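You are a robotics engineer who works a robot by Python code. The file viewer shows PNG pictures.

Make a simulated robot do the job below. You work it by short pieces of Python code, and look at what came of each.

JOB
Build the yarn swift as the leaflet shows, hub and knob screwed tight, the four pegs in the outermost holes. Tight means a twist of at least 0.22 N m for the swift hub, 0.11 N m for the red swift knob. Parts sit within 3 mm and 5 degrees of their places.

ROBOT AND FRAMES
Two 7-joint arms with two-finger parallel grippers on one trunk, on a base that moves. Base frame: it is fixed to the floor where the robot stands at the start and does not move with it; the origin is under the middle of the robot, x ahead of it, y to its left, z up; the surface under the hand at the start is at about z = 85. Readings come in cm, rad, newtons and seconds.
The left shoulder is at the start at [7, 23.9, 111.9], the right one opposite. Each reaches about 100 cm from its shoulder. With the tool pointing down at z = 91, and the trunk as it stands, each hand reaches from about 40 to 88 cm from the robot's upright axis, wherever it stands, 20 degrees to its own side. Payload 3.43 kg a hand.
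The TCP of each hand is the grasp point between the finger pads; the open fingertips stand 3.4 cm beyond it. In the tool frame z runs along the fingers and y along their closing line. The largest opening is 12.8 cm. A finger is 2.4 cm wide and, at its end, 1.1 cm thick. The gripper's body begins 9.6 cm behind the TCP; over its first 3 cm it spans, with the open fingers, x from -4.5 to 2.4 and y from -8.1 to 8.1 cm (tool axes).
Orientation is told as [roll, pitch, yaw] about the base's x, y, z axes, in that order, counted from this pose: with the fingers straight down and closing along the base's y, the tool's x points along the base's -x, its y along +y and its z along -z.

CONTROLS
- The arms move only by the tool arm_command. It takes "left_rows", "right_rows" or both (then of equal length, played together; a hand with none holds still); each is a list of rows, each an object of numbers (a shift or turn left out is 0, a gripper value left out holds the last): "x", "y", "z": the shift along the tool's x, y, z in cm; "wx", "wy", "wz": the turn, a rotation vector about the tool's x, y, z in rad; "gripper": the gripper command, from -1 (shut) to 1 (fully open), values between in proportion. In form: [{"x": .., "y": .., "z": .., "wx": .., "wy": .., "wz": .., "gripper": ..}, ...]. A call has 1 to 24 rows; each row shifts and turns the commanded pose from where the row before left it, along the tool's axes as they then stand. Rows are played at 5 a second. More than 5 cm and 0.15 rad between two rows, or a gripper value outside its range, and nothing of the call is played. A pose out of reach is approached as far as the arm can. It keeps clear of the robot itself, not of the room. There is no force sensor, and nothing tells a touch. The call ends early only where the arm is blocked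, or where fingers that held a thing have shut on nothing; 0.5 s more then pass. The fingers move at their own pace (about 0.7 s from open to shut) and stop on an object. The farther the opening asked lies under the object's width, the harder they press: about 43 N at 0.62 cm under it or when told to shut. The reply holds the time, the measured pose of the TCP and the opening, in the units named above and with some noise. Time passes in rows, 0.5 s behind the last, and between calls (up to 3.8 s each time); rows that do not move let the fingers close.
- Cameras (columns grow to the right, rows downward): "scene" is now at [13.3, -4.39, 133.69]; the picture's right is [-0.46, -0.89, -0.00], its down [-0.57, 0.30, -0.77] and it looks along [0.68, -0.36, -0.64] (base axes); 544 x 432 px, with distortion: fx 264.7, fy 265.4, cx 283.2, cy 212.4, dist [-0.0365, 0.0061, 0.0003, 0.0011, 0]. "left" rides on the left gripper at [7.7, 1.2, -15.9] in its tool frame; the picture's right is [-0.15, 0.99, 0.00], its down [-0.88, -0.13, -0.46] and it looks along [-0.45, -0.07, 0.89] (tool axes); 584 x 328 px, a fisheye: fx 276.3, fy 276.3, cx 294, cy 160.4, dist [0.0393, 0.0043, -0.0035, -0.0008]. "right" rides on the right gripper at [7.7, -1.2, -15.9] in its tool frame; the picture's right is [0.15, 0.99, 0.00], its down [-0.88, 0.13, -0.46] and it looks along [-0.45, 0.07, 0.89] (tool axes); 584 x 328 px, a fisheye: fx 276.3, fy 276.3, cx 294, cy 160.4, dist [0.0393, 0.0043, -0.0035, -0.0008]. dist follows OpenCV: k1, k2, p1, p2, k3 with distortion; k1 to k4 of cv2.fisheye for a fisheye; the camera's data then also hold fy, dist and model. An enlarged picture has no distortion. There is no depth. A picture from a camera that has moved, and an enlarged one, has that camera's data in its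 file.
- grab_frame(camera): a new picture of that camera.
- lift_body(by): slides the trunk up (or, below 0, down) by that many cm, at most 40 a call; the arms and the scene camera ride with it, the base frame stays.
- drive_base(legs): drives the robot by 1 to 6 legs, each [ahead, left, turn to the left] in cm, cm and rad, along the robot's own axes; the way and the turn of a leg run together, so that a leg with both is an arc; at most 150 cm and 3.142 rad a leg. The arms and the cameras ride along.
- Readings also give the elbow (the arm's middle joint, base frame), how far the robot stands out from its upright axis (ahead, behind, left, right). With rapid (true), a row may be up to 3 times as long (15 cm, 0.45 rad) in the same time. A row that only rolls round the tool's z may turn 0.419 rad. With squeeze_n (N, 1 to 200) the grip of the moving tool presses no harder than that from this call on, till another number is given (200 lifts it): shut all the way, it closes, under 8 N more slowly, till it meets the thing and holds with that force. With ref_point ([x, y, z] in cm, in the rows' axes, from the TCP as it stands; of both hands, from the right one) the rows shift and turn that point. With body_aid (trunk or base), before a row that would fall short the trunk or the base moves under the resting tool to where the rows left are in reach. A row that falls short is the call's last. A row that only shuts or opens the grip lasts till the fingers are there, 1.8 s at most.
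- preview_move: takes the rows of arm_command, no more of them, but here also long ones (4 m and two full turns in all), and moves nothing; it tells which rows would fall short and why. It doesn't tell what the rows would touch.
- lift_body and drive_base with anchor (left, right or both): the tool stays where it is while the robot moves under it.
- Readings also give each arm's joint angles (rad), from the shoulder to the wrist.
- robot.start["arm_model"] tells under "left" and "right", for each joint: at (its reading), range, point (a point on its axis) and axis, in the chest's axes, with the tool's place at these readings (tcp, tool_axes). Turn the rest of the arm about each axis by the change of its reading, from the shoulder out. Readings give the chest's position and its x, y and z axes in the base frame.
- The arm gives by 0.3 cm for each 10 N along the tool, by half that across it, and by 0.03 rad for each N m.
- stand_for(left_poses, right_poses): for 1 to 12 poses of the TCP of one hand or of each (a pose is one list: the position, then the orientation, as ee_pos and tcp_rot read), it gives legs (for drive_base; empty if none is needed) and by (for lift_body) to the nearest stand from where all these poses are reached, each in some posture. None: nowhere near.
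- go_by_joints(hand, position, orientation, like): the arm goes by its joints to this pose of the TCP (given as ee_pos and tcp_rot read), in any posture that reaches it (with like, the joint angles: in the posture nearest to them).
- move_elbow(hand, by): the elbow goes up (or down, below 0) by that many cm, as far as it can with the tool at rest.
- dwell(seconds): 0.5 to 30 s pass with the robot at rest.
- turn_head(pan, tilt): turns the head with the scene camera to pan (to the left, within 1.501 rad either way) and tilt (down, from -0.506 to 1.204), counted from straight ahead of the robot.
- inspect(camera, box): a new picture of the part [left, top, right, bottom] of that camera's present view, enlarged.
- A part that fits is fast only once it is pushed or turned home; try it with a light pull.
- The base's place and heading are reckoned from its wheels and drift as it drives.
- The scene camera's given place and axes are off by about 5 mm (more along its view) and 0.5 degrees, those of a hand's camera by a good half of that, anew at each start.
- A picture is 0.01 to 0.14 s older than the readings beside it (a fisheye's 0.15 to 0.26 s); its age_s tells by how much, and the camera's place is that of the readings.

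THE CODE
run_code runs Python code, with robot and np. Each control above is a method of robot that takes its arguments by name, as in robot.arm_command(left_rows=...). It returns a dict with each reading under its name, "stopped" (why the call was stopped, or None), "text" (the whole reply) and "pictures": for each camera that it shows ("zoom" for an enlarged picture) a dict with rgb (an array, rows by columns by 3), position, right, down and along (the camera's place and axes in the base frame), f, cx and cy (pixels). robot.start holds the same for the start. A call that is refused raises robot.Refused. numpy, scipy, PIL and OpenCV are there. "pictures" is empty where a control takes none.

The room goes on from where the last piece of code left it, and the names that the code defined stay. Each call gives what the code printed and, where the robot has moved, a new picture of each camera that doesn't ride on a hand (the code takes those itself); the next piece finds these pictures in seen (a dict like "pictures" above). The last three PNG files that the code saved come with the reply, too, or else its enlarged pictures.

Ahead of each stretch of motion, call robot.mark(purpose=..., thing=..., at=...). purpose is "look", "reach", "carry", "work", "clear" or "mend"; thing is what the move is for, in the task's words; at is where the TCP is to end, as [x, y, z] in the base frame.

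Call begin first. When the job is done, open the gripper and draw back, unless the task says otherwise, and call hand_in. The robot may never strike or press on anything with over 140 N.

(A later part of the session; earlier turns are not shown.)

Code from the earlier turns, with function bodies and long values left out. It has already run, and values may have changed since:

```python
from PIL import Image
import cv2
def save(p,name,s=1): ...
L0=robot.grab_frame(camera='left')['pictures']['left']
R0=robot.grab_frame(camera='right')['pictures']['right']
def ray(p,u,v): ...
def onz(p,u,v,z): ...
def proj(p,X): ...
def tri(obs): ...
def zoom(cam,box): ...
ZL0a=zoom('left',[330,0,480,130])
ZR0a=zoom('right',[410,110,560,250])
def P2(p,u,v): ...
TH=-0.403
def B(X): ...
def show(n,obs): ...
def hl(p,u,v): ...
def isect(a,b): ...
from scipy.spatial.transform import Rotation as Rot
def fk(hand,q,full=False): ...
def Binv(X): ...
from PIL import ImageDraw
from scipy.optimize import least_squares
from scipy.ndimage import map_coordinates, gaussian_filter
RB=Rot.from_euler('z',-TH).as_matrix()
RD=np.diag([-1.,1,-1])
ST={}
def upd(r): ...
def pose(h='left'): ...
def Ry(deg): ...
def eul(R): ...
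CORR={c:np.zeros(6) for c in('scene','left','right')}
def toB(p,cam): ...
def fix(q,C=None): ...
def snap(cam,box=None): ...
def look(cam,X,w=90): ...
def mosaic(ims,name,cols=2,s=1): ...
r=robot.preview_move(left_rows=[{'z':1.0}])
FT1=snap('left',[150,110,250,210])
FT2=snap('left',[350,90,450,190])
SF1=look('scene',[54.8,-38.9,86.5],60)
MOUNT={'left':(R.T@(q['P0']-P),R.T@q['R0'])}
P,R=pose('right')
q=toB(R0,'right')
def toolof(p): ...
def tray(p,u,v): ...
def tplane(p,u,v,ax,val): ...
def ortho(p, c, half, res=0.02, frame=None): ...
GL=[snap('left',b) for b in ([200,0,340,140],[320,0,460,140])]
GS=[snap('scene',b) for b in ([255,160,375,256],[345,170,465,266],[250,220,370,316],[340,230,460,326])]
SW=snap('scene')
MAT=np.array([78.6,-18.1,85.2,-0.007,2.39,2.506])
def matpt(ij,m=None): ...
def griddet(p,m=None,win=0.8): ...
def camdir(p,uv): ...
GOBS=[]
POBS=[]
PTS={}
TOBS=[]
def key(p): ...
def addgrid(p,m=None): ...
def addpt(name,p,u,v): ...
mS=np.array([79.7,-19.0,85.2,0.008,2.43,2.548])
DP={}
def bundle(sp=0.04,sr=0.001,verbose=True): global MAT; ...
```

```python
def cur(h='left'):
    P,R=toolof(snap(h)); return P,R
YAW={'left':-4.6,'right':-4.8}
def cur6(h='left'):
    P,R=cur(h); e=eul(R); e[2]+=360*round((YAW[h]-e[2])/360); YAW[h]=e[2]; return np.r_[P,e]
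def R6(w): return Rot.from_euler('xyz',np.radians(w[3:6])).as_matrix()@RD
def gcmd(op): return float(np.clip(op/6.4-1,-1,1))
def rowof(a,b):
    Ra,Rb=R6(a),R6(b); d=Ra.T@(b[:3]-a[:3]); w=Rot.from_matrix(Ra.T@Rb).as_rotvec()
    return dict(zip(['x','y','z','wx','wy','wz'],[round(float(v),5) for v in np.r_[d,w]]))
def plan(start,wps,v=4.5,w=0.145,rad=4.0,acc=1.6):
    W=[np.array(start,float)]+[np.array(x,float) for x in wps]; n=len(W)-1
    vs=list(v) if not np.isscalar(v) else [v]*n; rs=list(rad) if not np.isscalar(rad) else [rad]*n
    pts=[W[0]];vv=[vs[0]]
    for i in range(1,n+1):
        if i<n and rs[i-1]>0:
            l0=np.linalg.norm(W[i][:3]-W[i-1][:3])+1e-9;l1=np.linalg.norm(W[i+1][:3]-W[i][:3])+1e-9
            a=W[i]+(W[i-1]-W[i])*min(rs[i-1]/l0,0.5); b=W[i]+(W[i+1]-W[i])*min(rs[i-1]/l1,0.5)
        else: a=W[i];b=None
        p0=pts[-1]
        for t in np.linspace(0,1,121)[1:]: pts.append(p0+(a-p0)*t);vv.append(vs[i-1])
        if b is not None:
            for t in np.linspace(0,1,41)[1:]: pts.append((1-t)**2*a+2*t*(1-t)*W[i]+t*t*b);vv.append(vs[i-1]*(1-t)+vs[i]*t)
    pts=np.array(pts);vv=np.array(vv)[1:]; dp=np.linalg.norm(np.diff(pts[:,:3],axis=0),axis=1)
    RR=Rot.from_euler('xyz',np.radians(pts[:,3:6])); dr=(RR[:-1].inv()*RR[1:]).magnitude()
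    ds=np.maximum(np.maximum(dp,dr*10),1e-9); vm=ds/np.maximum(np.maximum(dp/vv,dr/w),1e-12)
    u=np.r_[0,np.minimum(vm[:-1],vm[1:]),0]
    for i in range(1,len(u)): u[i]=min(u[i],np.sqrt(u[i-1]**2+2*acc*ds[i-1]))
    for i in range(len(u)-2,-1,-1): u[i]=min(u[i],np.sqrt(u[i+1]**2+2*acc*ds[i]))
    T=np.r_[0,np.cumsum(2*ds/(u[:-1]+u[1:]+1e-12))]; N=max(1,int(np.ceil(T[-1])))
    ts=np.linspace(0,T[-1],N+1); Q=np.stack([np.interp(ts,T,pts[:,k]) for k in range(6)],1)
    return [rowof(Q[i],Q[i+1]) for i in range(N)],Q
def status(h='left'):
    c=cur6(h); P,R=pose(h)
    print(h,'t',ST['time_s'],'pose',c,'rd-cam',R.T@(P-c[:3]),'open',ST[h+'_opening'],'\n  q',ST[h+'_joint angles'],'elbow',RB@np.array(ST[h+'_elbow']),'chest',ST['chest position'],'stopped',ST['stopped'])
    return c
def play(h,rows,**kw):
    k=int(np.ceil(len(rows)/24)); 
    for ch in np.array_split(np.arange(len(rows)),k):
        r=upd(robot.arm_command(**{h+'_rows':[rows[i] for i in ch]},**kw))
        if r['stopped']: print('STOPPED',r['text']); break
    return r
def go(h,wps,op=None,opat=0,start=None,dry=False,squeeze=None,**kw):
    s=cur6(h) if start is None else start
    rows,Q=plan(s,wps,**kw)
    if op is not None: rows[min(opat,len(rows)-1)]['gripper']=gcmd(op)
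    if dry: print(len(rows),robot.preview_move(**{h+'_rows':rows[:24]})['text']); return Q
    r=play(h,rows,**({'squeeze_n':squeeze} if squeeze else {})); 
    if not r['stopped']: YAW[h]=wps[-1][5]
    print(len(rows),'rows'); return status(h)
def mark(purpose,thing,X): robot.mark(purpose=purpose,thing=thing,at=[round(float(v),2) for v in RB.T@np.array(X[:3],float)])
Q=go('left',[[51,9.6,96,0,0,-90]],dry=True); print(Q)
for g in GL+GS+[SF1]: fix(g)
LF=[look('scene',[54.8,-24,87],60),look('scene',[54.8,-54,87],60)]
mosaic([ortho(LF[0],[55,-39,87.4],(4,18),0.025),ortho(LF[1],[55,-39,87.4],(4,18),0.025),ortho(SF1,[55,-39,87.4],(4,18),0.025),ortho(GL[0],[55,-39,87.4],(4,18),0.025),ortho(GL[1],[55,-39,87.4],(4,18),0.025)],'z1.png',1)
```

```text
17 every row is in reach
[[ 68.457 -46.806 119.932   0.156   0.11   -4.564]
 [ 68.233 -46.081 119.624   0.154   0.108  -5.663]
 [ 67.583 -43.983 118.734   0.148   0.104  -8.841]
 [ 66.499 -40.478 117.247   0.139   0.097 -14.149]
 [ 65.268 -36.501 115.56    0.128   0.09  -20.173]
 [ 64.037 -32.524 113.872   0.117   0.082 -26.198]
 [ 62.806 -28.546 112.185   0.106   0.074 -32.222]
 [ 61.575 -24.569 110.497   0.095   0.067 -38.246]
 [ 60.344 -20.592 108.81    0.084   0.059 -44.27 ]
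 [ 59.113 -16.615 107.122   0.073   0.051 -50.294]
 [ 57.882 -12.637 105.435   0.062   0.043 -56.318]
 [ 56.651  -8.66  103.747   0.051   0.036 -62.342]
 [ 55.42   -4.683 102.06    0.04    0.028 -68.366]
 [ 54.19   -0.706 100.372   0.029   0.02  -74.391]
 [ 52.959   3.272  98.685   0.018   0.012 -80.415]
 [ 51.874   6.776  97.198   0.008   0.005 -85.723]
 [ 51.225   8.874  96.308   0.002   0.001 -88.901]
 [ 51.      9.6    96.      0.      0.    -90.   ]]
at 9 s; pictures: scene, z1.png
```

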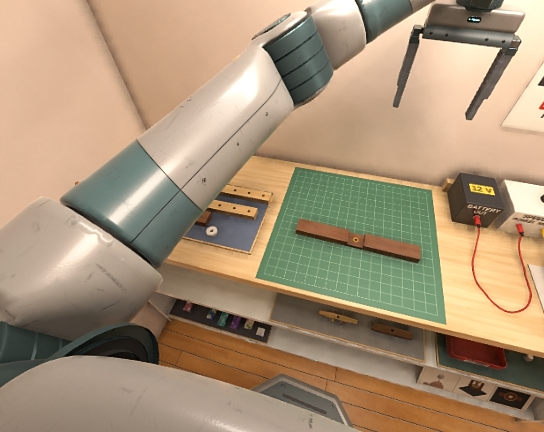

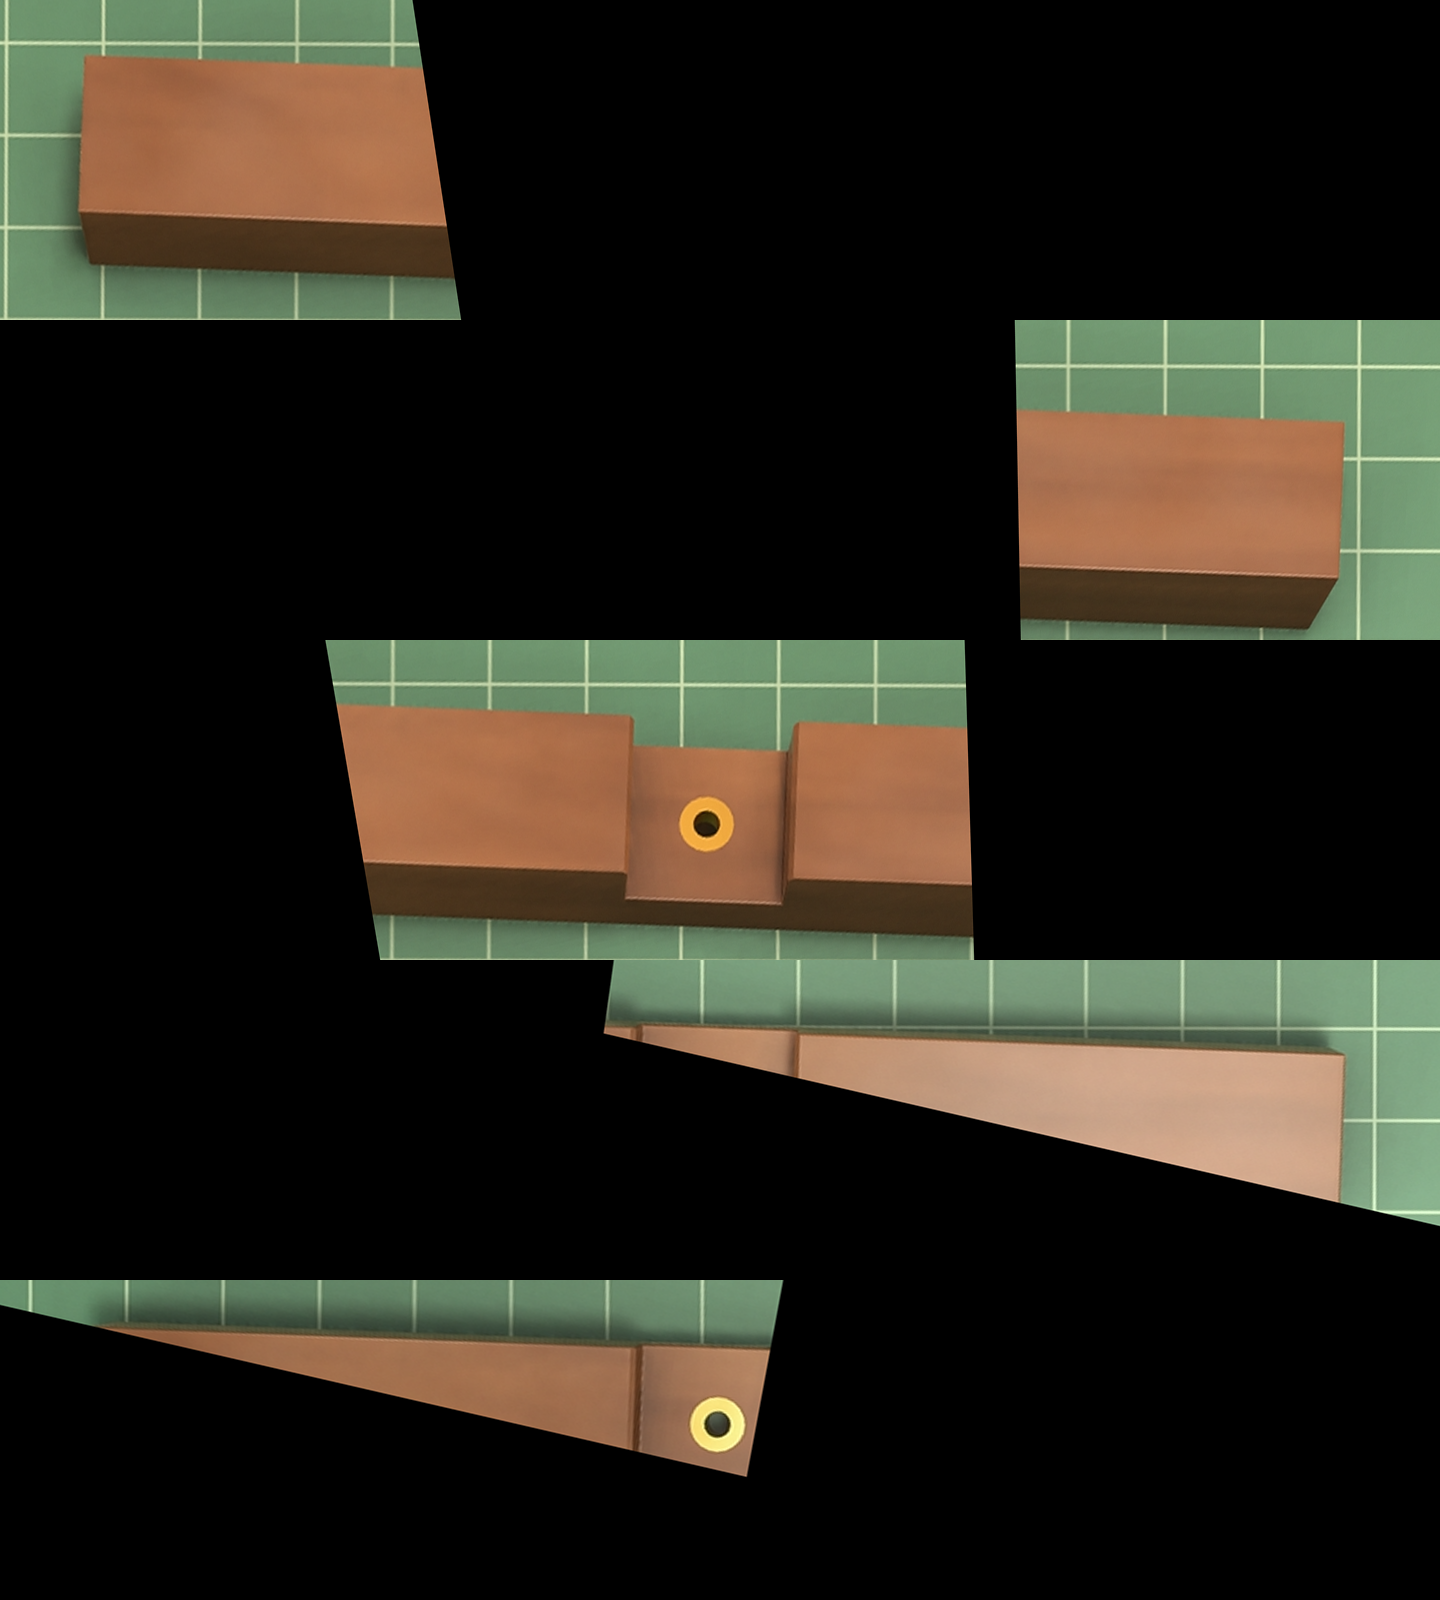

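```python
def opt(name,p,c,half,res,px,py,z0=None):
    hx,hy=(half,half) if np.isscalar(half) else half
    X=np.array([c[0]+hx-py*res,c[1]+hy-px*res,c[2]]); addpt(name,p,*proj(p,X)[0]); PTS.setdefault(name,X.copy())
def circ(p,c,r,rng=0.12,frame=None,ang=(0,360),res=0.01,it=3,pol=0,fixr=False):
    c=np.array(c,float); half=r+0.7; im=ortho(p,c,half,res,frame); f=gaussian_filter(im.astype(float),(1.2,1.2,0))
    cc=np.array([half/res,half/res]); rr=r/res; th=np.radians(np.arange(ang[0],ang[1],3.)); D=np.stack([-np.cos(th),-np.sin(th)],1)
    for k in range(it):
        w=max(rng/res/(1+k),4); s=np.arange(rr-w,rr+w,0.25); Pp=cc+D[:,None]*s[None,:,None]
        pr=np.stack([map_coordinates(f[...,ch],[Pp[...,0],Pp[...,1]],order=1) for ch in range(3)],-1); g=np.gradient(gaussian_filter(pr,(0,3,0)),axis=1)
        g=np.linalg.norm(g,axis=2) if pol==0 else pol*g.sum(2)
        E=cc+D*s[g.argmax(1)][:,None]
        o=least_squares(lambda x:np.linalg.norm(E-x[:2],axis=1)-(rr if fixr else x[2]),np.r_[cc,rr],loss='cauchy',f_scale=1.0); cc=o.x[:2]
        if not fixr: rr=o.x[2]
    I=Image.fromarray(im).resize((im.shape[1]*2,im.shape[0]*2),Image.LANCZOS); d=ImageDraw.Draw(I)
    for t in np.radians(np.arange(0,360,8)): d.point((2*(cc[1]+rr*np.sin(t))+1,2*(cc[0]+rr*np.cos(t))+1),fill=(0,255,255))
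    d.line([2*cc[1]-4,2*cc[0]+1,2*cc[1]+6,2*cc[0]+1],fill=(0,255,255));d.line([2*cc[1]+1,2*cc[0]-4,2*cc[1]+1,2*cc[0]+6],fill=(0,255,255))
    X=np.array([c[0]+half-cc[0]*res,c[1]+half-cc[1]*res,c[2]])
    return X,round(rr*res,3),round(float(np.mean(np.abs(o.fun)<1.2)),2),I
def addX(name,p,X): addpt(name,p,*proj(p,X)[0]); PTS.setdefault(name,np.array(X,float))
c=[55,-39,87.4]
opt('lf_fl',LF[0],c,(4,18),0.025,85,56);opt('lf_fr',LF[1],c,(4,18),0.025,1344,102);opt('lf_fr',GL[0],c,(4,18),0.025,1344,95)
POBS[:]=[o for o in POBS if o[0]!='lf_fl']
for p,px,py in [(SF1,706,184),(GL[1],717,144)]:
    X,r_,q_,I=circ(p,[59-py*.025,-21-px*.025,87.4],0.68); print(X,r_,q_); addX('insert',p,X)
bundle()
mark('reach','cross foot',[51,9.2,96])
go('left',[[51,9.2,96,0,0,-90]],op=4.8,opat=6)
HW=snap('left'); save(HW,'l.png',2)
```

```text
[ 54.409 -38.653  87.4  ] 0.677 0.93
[ 55.399 -38.926  87.4  ] 0.678 1.0
grid left 63 0.31; grid left 69 0.29; grid scene 86 0.19; grid scene 77 0.18; grid scene 53 0.2; grid scene 45 0.18;  T 0.5 T 0.7 T 1.1 T 2.1
MAT [ 78.704 -18.32   85.278  -0.003   2.387   2.504] [0.199 0.229 0.392 0.004 0.019 0.02 ]
scene [-0.397  0.042  0.707] [-0.063 -0.417  0.678] sd [0.284 0.239 0.328]
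left [0.017 0.241 0.069] [-0.031 -0.081 -0.249] sd [0.062 0.062 0.134]
right [ 0. -0. -0.] [-0. -0. -0.] sd [0.275 0.275 0.44 ]
insert [ 55.252 -38.791  86.237] [0.119 0.105 0.396]
lf_fr [ 56.6   -54.655  87.21 ] [0.113 0.121 0.391]
17 rows
left t 13.4 pose [ 50.953   9.467  96.216   0.233   0.071 -90.085] rd-cam [-0.149  0.125  0.066] open 4.86 
  q [1.353, 1.365, -1.464, 2.049, 1.478, -1.492, -0.805] elbow [ 24.4    30.329 122.78 ] chest [-12.56, -30.73, 124.82] stopped None
at 13 s; pictures: scene, l.png
```

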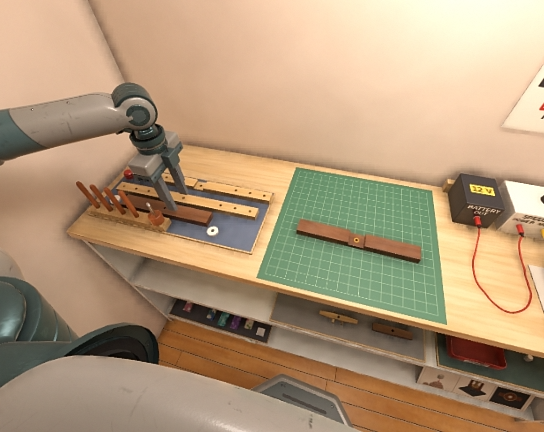

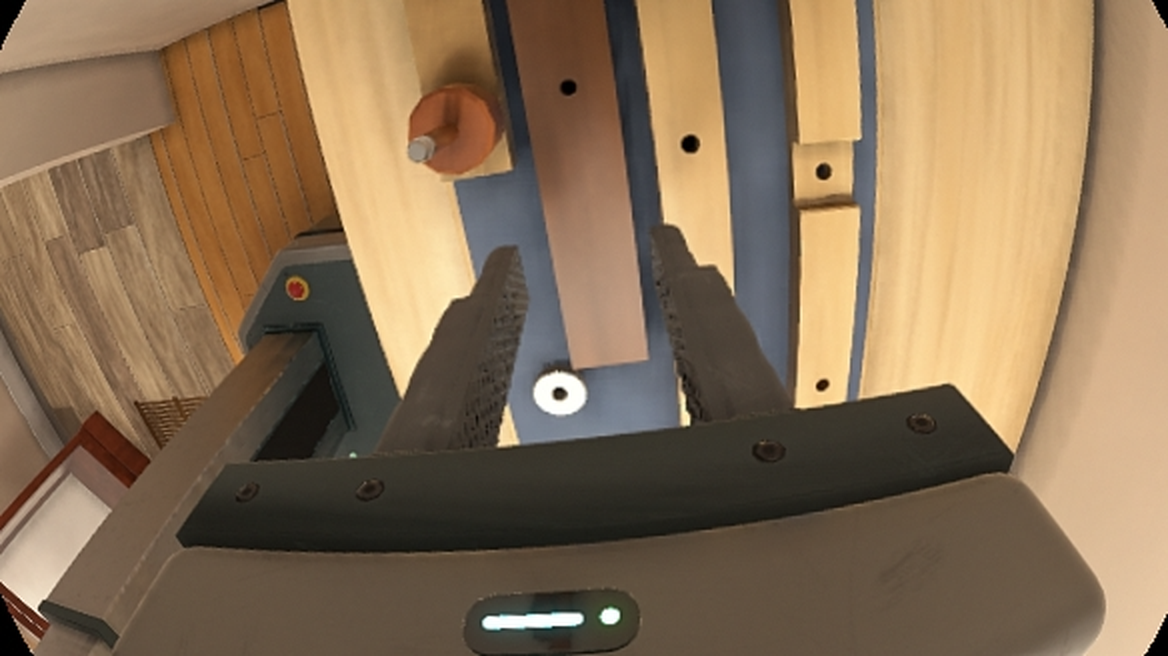

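```python
print(L0['position'],ZL0a['position'],L0['along']*100,ZL0a['along']*100); print(R0['position'],ZR0a['position'],R0['along']*100,ZR0a['along']*100)
feat={'uf_c':([51.1,15.2,87.7],0.34),'ua_c':([56.1,12.1,87.2],0.41),'la_c':([62.6,9.4,86.4],0.41),'w1':([48.8,-2.0,86.2],0.42)}
ims=[];H1={};SS1={}
for n,(X,r_) in feat.items():
    H1[n]=look('left',X,80); SS1[n]=look('scene',X,50)
    ims+=[ortho(H1[n],X,2.5,0.015),ortho(SS1[n],X,2.5,0.015)]
mosaic(ims,'z1.png',4)
H1['hub']=look('left',[46.3,14.5,92],90); SS1['hub']=look('scene',[46.3,14.5,91],50)
mosaic([H1['hub'],SS1['hub']],'z2.png',2,1.5)
H1['w']=snap('left',[190,0,390,200])
Image.fromarray(ortho(H1['w'],[51,9,87.7],(8,12),0.02)).save('z3.png')
```

```text
[ 61.57  -6.85 122.89] [ 61.58  -6.86 122.89] [ 44.91  -6.45 -89.11] [ 44.82  -6.35 -89.17]
[ 31.85 -46.97 131.88] [ 31.81 -47.02 131.87] [ 45.     6.8  -89.04] [ 44.91   6.89 -89.08]
at 13 s; pictures: z1.png, z2.png, z3.png
```

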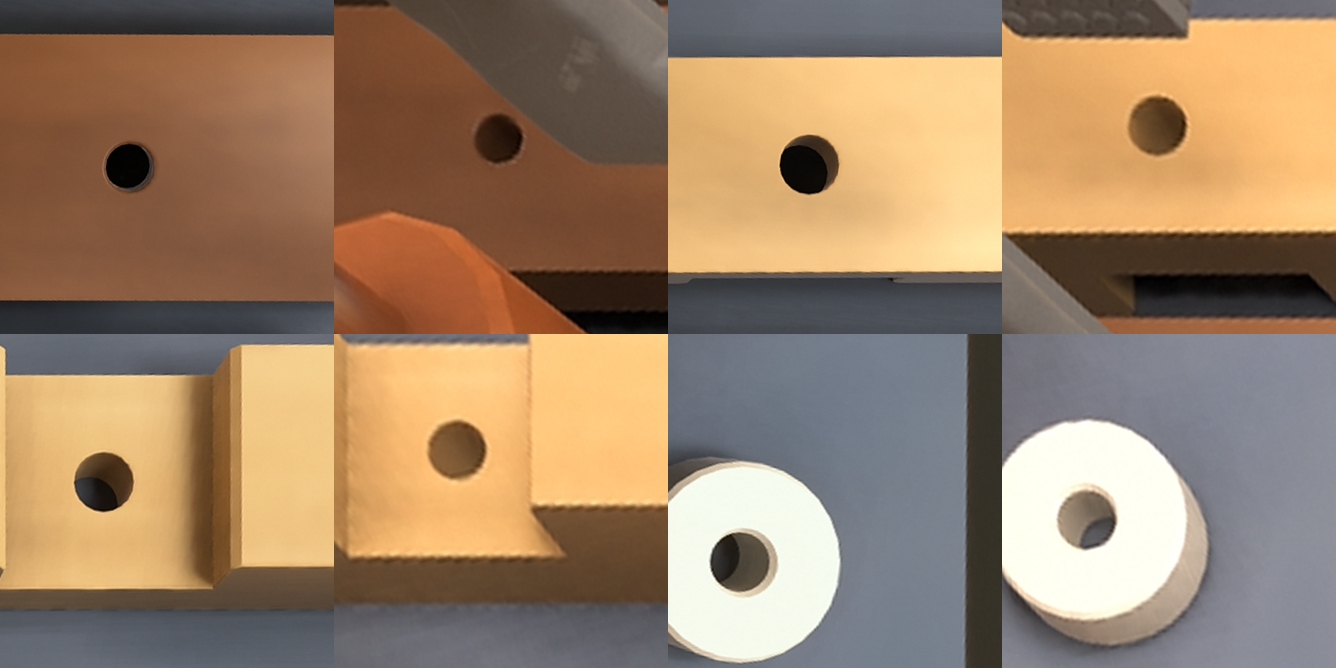

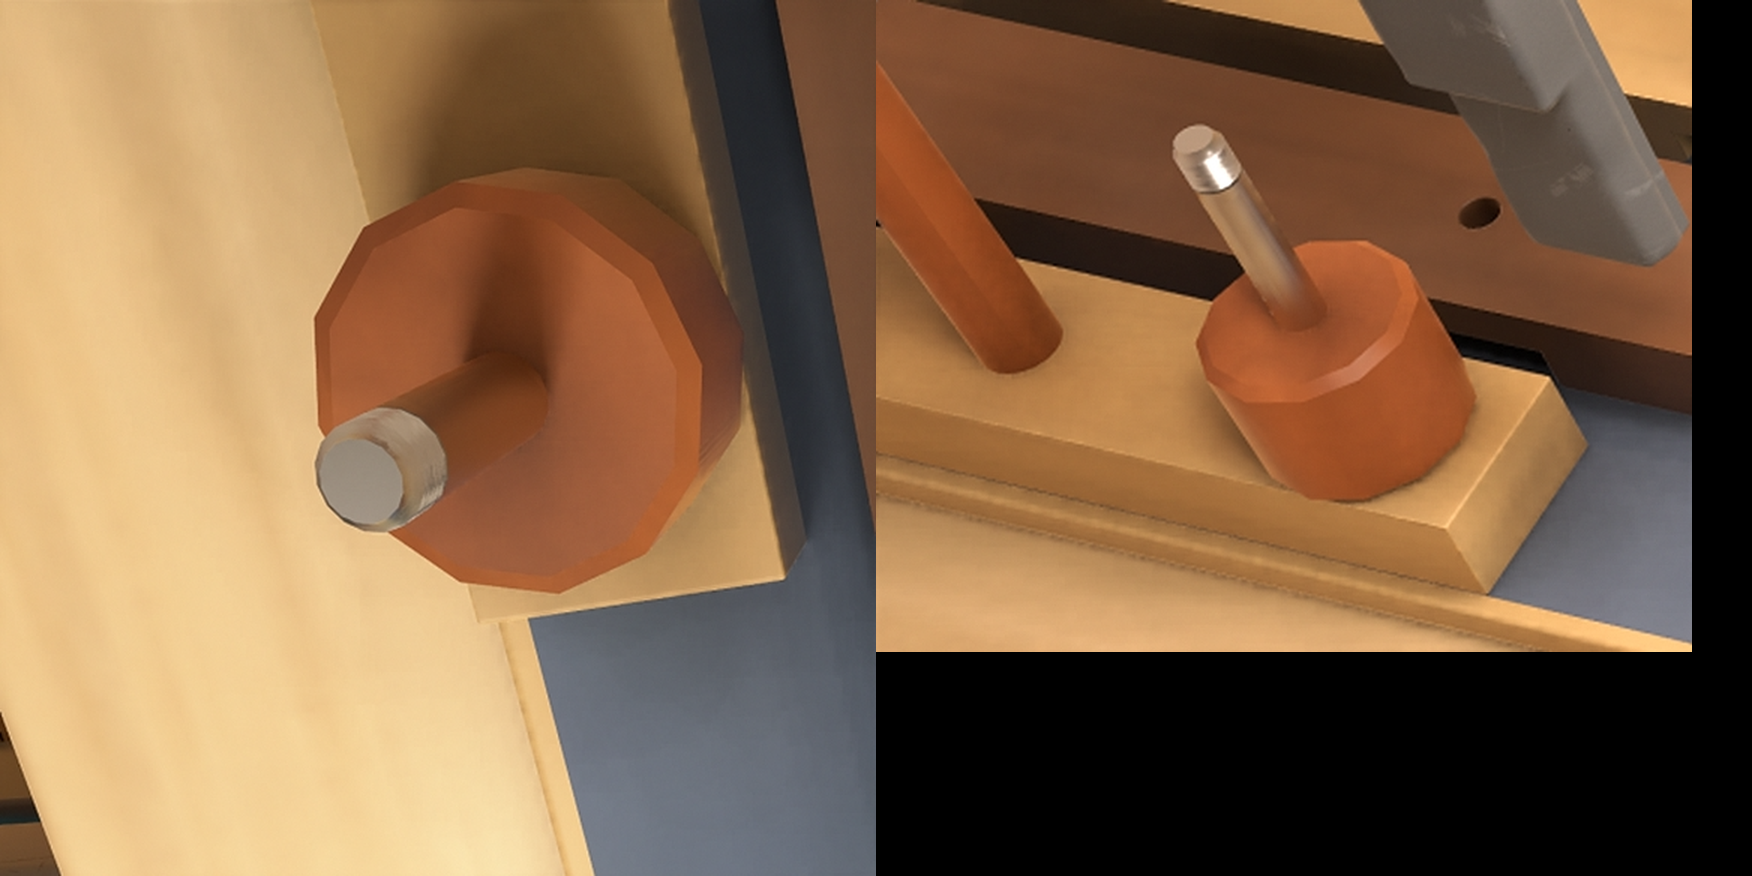

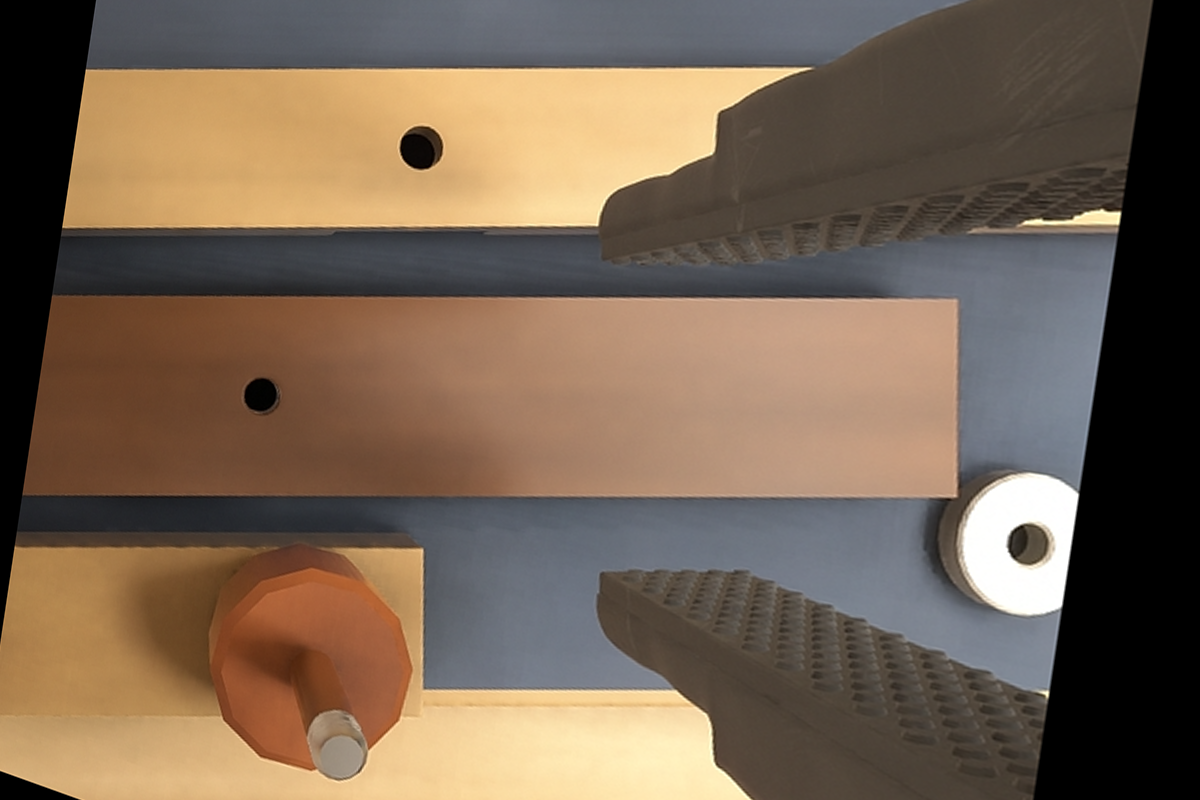

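```python
RDG={}
_snap=snap
def snap(cam,box=None):
    p=_snap(cam,box)
    if cam!='scene': RDG[key(p)]=(pose(cam),ST[cam+'_joint angles'],ST['chest position'],ST['chest axes'])
    return p
snap('left')
ini={'uf_c':[(129,167),(498-334,139)],'ua_c':[(809-668,165),(1158-1002,126)],'la_c':[(104,482-334),(457-334,449-334)],'w1':[(743-668,562-334),(1088-1002,517-334)]}
rad={'uf_c':0.37,'ua_c':0.44,'la_c':0.44,'w1':1.46}
ims=[]
for n,(X,_) in feat.items():
    for p,(px,py) in zip((H1[n],SS1[n]),ini[n]):
        Y,r_,q_,I=circ(p,[X[0]+2.5-py*.015,X[1]+2.5-px*.015,X[2]],rad[n],rng=0.05); print(n,Y,r_,q_); addX(n,p,Y); ims.append(I.resize((400,400)))
mosaic(ims,'z1.png',4)
addpt('pin0',H1['hub'],360/1.5-.17,479/1.5-.17); addpt('pin0',SS1['hub'],(1196-876)/1.5-.17,139/1.5-.17); PTS['pin0']=np.array([46.3,14.9,95])
addpt('rack',H1['hub'],785/1.5-.17,579/1.5-.17); addpt('rack',SS1['hub'],(1549-876)/1.5-.17,376/1.5-.17); PTS['rack']=np.array([48,12.4,87.8])
addpt('rackb',H1['hub'],807/1.5-.17,540/1.5-.17); addpt('rackb',SS1['hub'],(1587-876)/1.5-.17,444/1.5-.17); PTS['rackb']=np.array([48,12.4,85.5])
print([addgrid(snap('scene',b)) for b in ([255,160,375,256],[345,170,465,266],[250,220,370,316],[340,230,460,326])])
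bundle()
```

```text
uf_c [51.08 15.75 87.7 ] 0.368 0.76
uf_c [51.527 15.24  87.7  ] 0.36 0.88
ua_c [56.139 12.486 87.2  ] 0.444 1.0
ua_c [56.718 12.276 87.2  ] 0.439 0.97
la_c [62.887 10.35  86.4  ] 0.444 1.0
la_c [63.364 10.062 86.4  ] 0.436 1.0
w1 [47.872 -0.633 86.2  ] 1.446 0.72
w1 [48.515 -0.767 86.2  ] 1.495 0.93
[86, 78, 53, 46]
grid left 63 0.31; grid left 69 0.29; grid scene 86 0.19; grid scene 77 0.18; grid scene 53 0.2; grid scene 45 0.18; grid scene 86 0.19; grid scene 78 0.18; grid scene 53 0.19; grid scene 46 0.18;  T 0.1 T 0.8 T 2.2 T 1.4
MAT [ 78.98  -17.93   84.619  -0.004   2.42    2.538] [0.169 0.063 0.212 0.003 0.008 0.008]
scene [-0.811  0.366  0.252] [-0.059 -0.399  0.712] sd [0.23  0.114 0.143]
left [0.038 0.255 0.063] [-0.025 -0.101 -0.215] sd [0.06  0.061 0.13 ]
right [-0. -0. -0.] [ 0. -0.  0.] sd [0.275 0.275 0.44 ]
insert [ 55.193 -38.665  85.589] [0.096 0.09  0.23 ]
la_c [62.858 10.347 86.488] [0.093 0.071 0.188]
lf_fr [ 56.549 -54.746  86.575] [0.109 0.098 0.23 ]
pin0 [46.34  14.984 95.012] [0.085 0.078 0.161]
rack [48.05  12.494 87.595] [0.076 0.078 0.176]
rackb [48.064 12.532 85.597] [0.077 0.079 0.181]
ua_c [56.123 12.496 87.376] [0.071 0.071 0.189]
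uf_c [51.093 15.724 87.582] [0.073 0.077 0.19 ]
w1 [47.904 -0.532 86.371] [0.074 0.096 0.16 ]
at 13 s; pictures: z1.png
```

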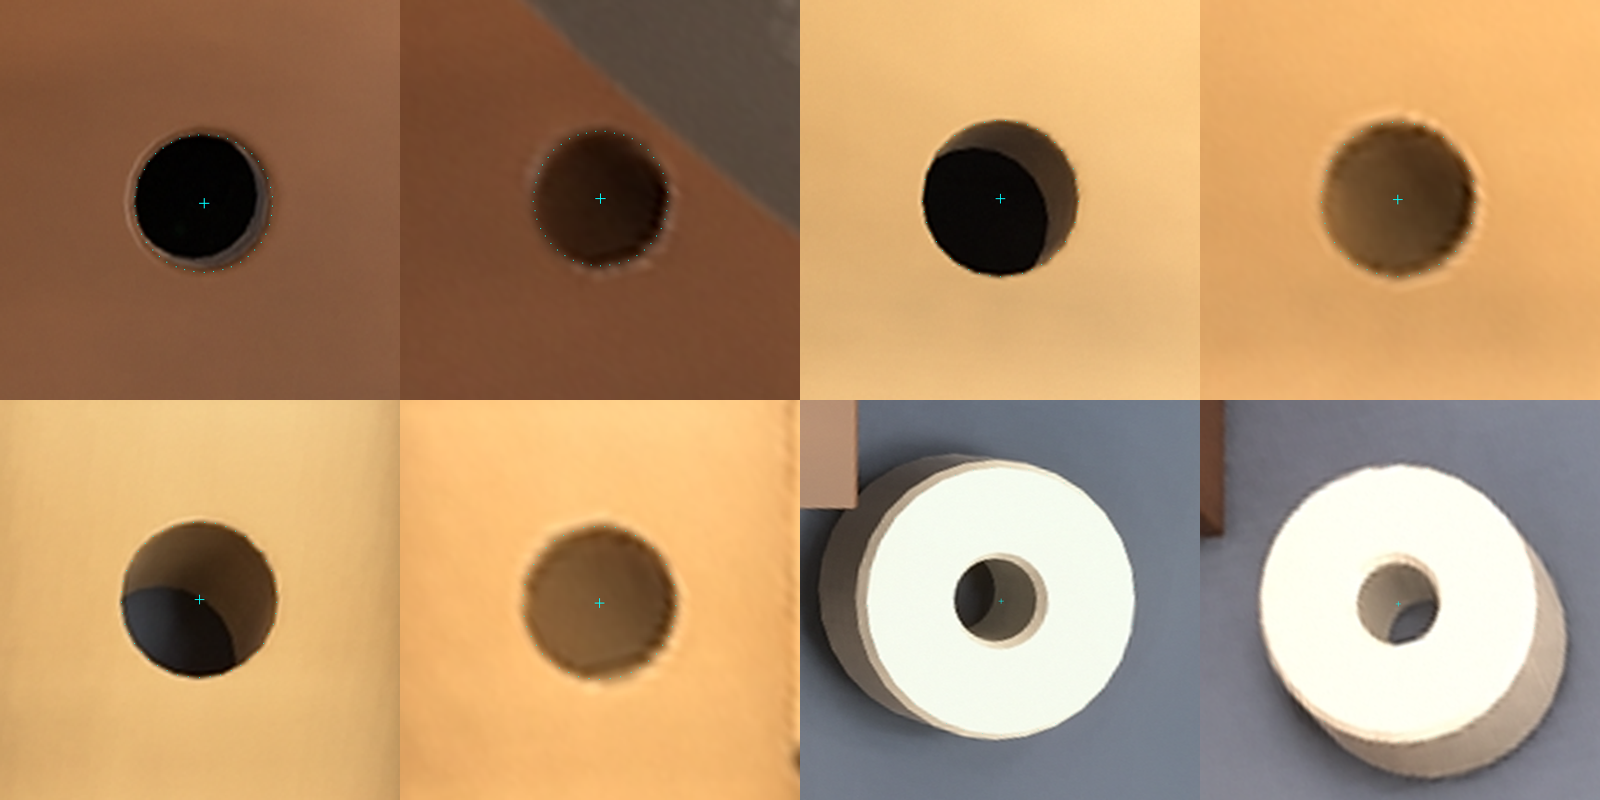

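```python
LOG=[]
def fkw(h):
    P,T=fk(h,ST[h+'_joint angles']); A=np.array(ST['chest axes']).T
    return RB@(np.array(ST['chest position'])+A@P),RB@A@T
def status(h='left'):
    c=cur6(h); P,R=pose(h); F,FR=fkw(h); LOG.append((h,c,P,eul(R),F,eul(FR),dict(ST)))
    print(h,'t',ST['time_s'],'pose',c,'open',ST[h+'_opening'],'\n  rd-cam',P-c[:3],'fk-cam',F-c[:3],(eul(FR)-c[3:]+180)%360-180,'\n  q',ST[h+'_joint angles'],'elbow',np.round(RB@np.array(ST[h+'_elbow']),1),'chest',ST['chest position'],ST['stopped'] or '')
    return c
c=status(); print(eul(pose()[1]))
mark('reach','cross foot',[51,10.6,89.45])
go('left',[[51.0,10.6,91.5,0,0,-90.2]],op=4.4)
ims=[];H2={}
for n in ['uf_c','ua_c','la_c']:
    p=look('left',PTS[n],80); H2[n]=p; Y,r_,q_,I=circ(p,PTS[n],rad[n],rng=0.2); print(n,Y,Y-PTS[n],r_,q_); addX(n,p,Y); ims.append(I.resize((400,400)))
p=look('left',PTS['pin0'],80); Y,r_,q_,I=circ(p,PTS['pin0'],0.29,rng=0.15); print(Y-PTS['pin0'],r_,q_); ims.append(I.resize((400,400))); H2['pin']=p
mosaic(ims,'z1.png',4)
H2['w']=snap('left',[220,30,380,190]); save(H2['w'],'z2.png',2)
```

```text
left t 13.4 pose [ 50.953   9.467  96.216   0.233   0.071 -90.085] open 4.86 
  rd-cam [ 0.125 -0.149 -0.066] fk-cam [-0.168 -0.016 -0.02 ] [ 0.197 -0.216 -0.108] 
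  q [1.353, 1.365, -1.464, 2.049, 1.478, -1.492, -0.805] elbow [ 24.4  30.3 122.8] chest [-12.56, -30.73, 124.82] 
[  0.172  -0.057 -90.298]
4 rows
left t 14.6 pose [ 50.954  10.358  91.346  -0.242  -0.077 -90.014] open 4.43 
  rd-cam [ 0.051  0.048 -0.026] fk-cam [-0.218  0.135 -0.025] [ 0.193 -0.132 -0.296] 
  q [1.312, 1.361, -1.552, 2.004, 1.424, -1.382, -0.836] elbow [ 24.2  30.3 121.8] chest [-12.55, -30.73, 124.79] 
uf_c [51.194 15.711 87.582] [ 0.1   -0.013  0.   ] 0.3 0.68
ua_c [56.087 12.479 87.376] [-0.036 -0.017  0.   ] 0.433 1.0
la_c [62.681 10.382 86.488] [-0.177  0.034  0.   ] 0.434 1.0
[0.098 0.094 0.   ] 0.21 0.38
at 15 s; pictures: scene, z1.png, z2.png
```

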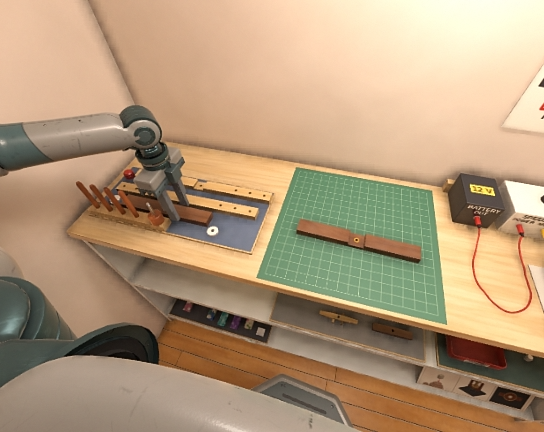

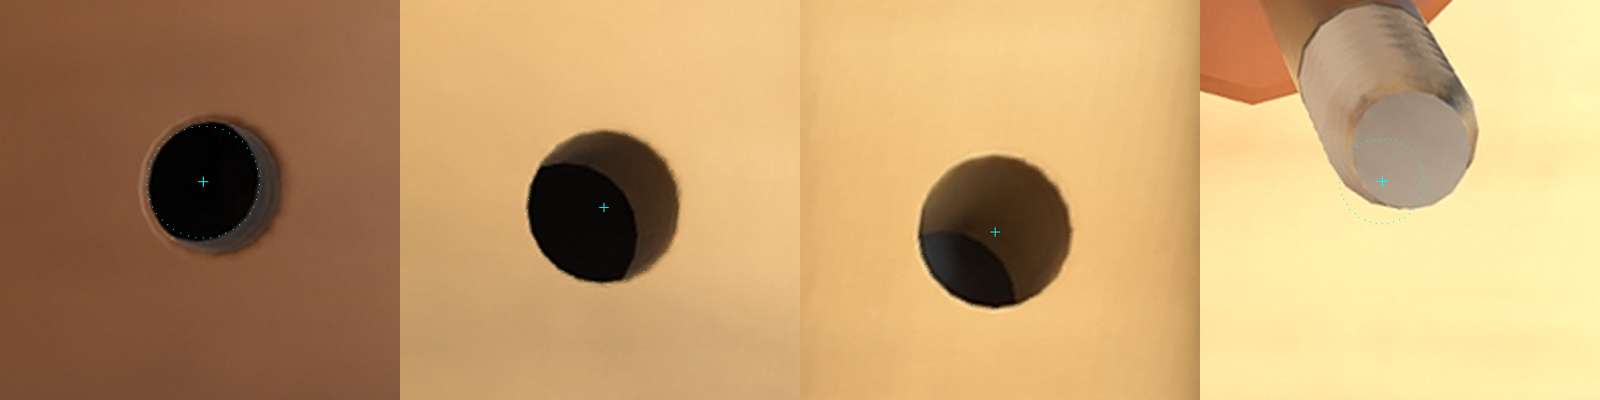

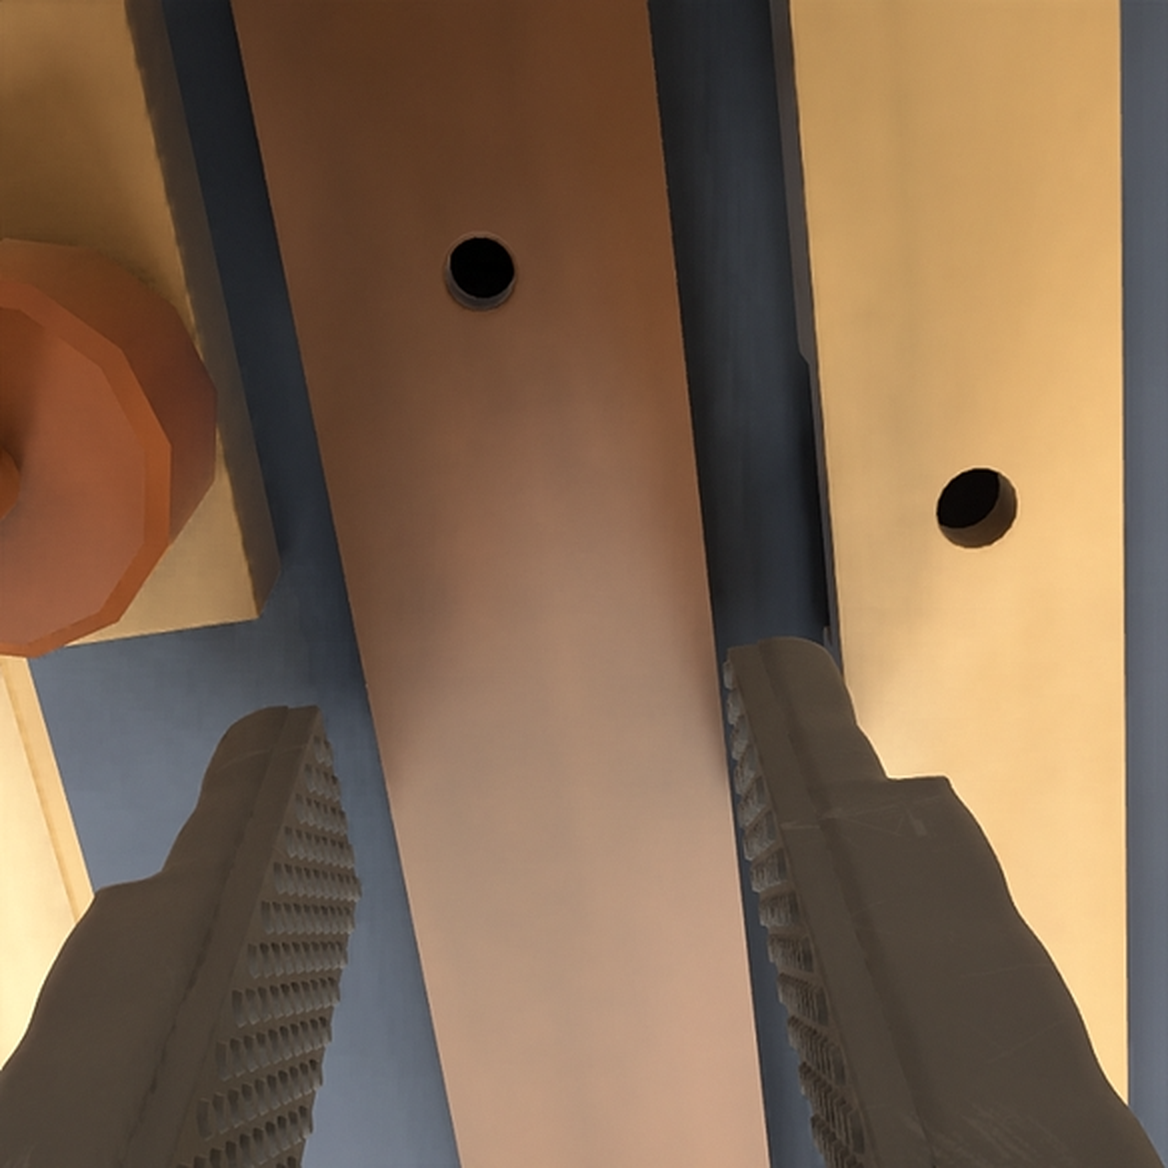

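```python
POBS[:]=POBS[:-3]
print(cur6())
for n in ['uf_c','ua_c','la_c']:
    p=look('left',PTS[n],80); Y,r_,q_,I=circ(p,PTS[n],rad[n],rng=0.2); print(n,Y,Y-PTS[n],r_,q_,p['age_s'],H2[n]['age_s'],p['P0'],H2[n]['P0'])
print(H1['la_c']['age_s'],H1['la_c']['P0'],HW['P0'])
```

```text
[ 50.954  10.358  91.346  -0.242  -0.077 -90.014]
uf_c [51.194 15.71  87.582] [ 0.1   -0.013  0.   ] 0.3 0.68 0.233 0.233 [ 52.223  18.079 107.23 ] [ 52.223  18.079 107.23 ]
ua_c [56.087 12.48  87.376] [-0.036 -0.016  0.   ] 0.433 1.0 0.233 0.233 [ 52.223  18.079 107.23 ] [ 52.223  18.079 107.23 ]
la_c [62.681 10.382 86.488] [-0.177  0.034  0.   ] 0.434 1.0 0.233 0.233 [ 52.223  18.079 107.23 ] [ 52.223  18.079 107.23 ]
0.228 [ 52.099  17.146 112.13 ] [ 52.099  17.146 112.13 ]
at 15 s; pictures: 106_zoom.png, 108_zoom.png, 110_zoom.png
```

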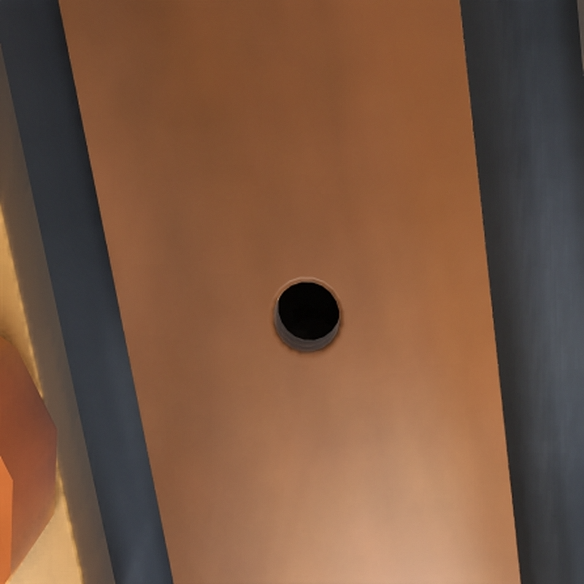

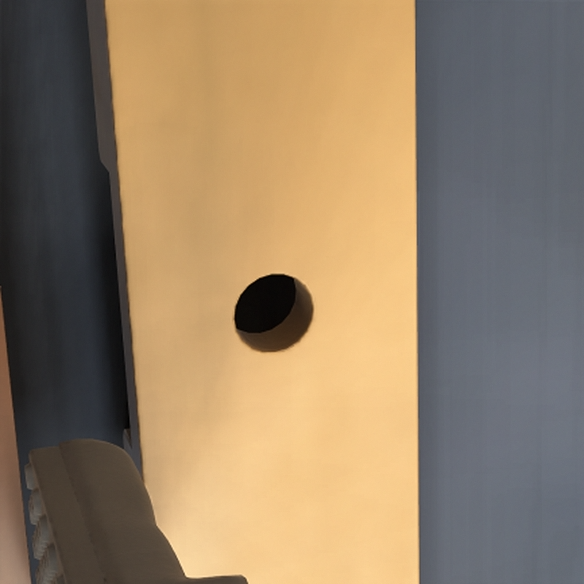

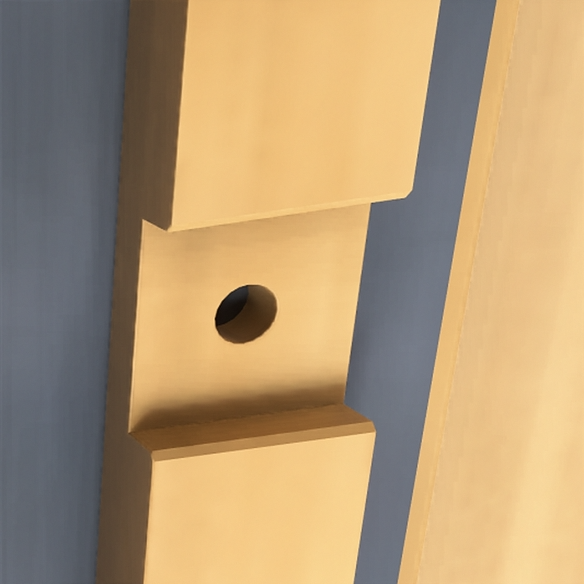

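```python
LOOSE={key(H1['la_c'])}
upd(robot.dwell(seconds=0.5)); status()
ims=[]
for n in ['ua_c','la_c']:
    p=look('left',PTS[n],80); H2[n]=p; Y,r_,q_,I=circ(p,PTS[n],rad[n],rng=0.3); print(n,Y,Y-PTS[n],r_,q_); ims.append(I.resize((400,400)))
for n in ['uf_c','pin0']:
    p=look('left',PTS[n],80); H2[n]=p; ims.append(ortho(p,PTS[n],1.0,0.005))
mosaic(ims,'z1.png',4)
H2['w']=snap('left',[220,30,380,190]); save(H2['w'],'z2.png',1.5)
```

```text
left t 15.1 pose [ 50.97   10.347  91.345  -0.199  -0.084 -90.018] open 4.43 
  rd-cam [ 0.052  0.045 -0.015] fk-cam [-0.234  0.146 -0.025] [ 0.149 -0.125 -0.292] 
  q [1.312, 1.361, -1.552, 2.004, 1.424, -1.382, -0.836] elbow [ 24.2  30.3 121.8] chest [-12.55, -30.73, 124.79] 
ua_c [56.184 12.335 87.376] [ 0.061 -0.161  0.   ] 0.441 1.0
la_c [62.885 10.207 86.488] [ 0.027 -0.14   0.   ] 0.441 1.0
at 15 s; pictures: scene, z1.png, z2.png
```

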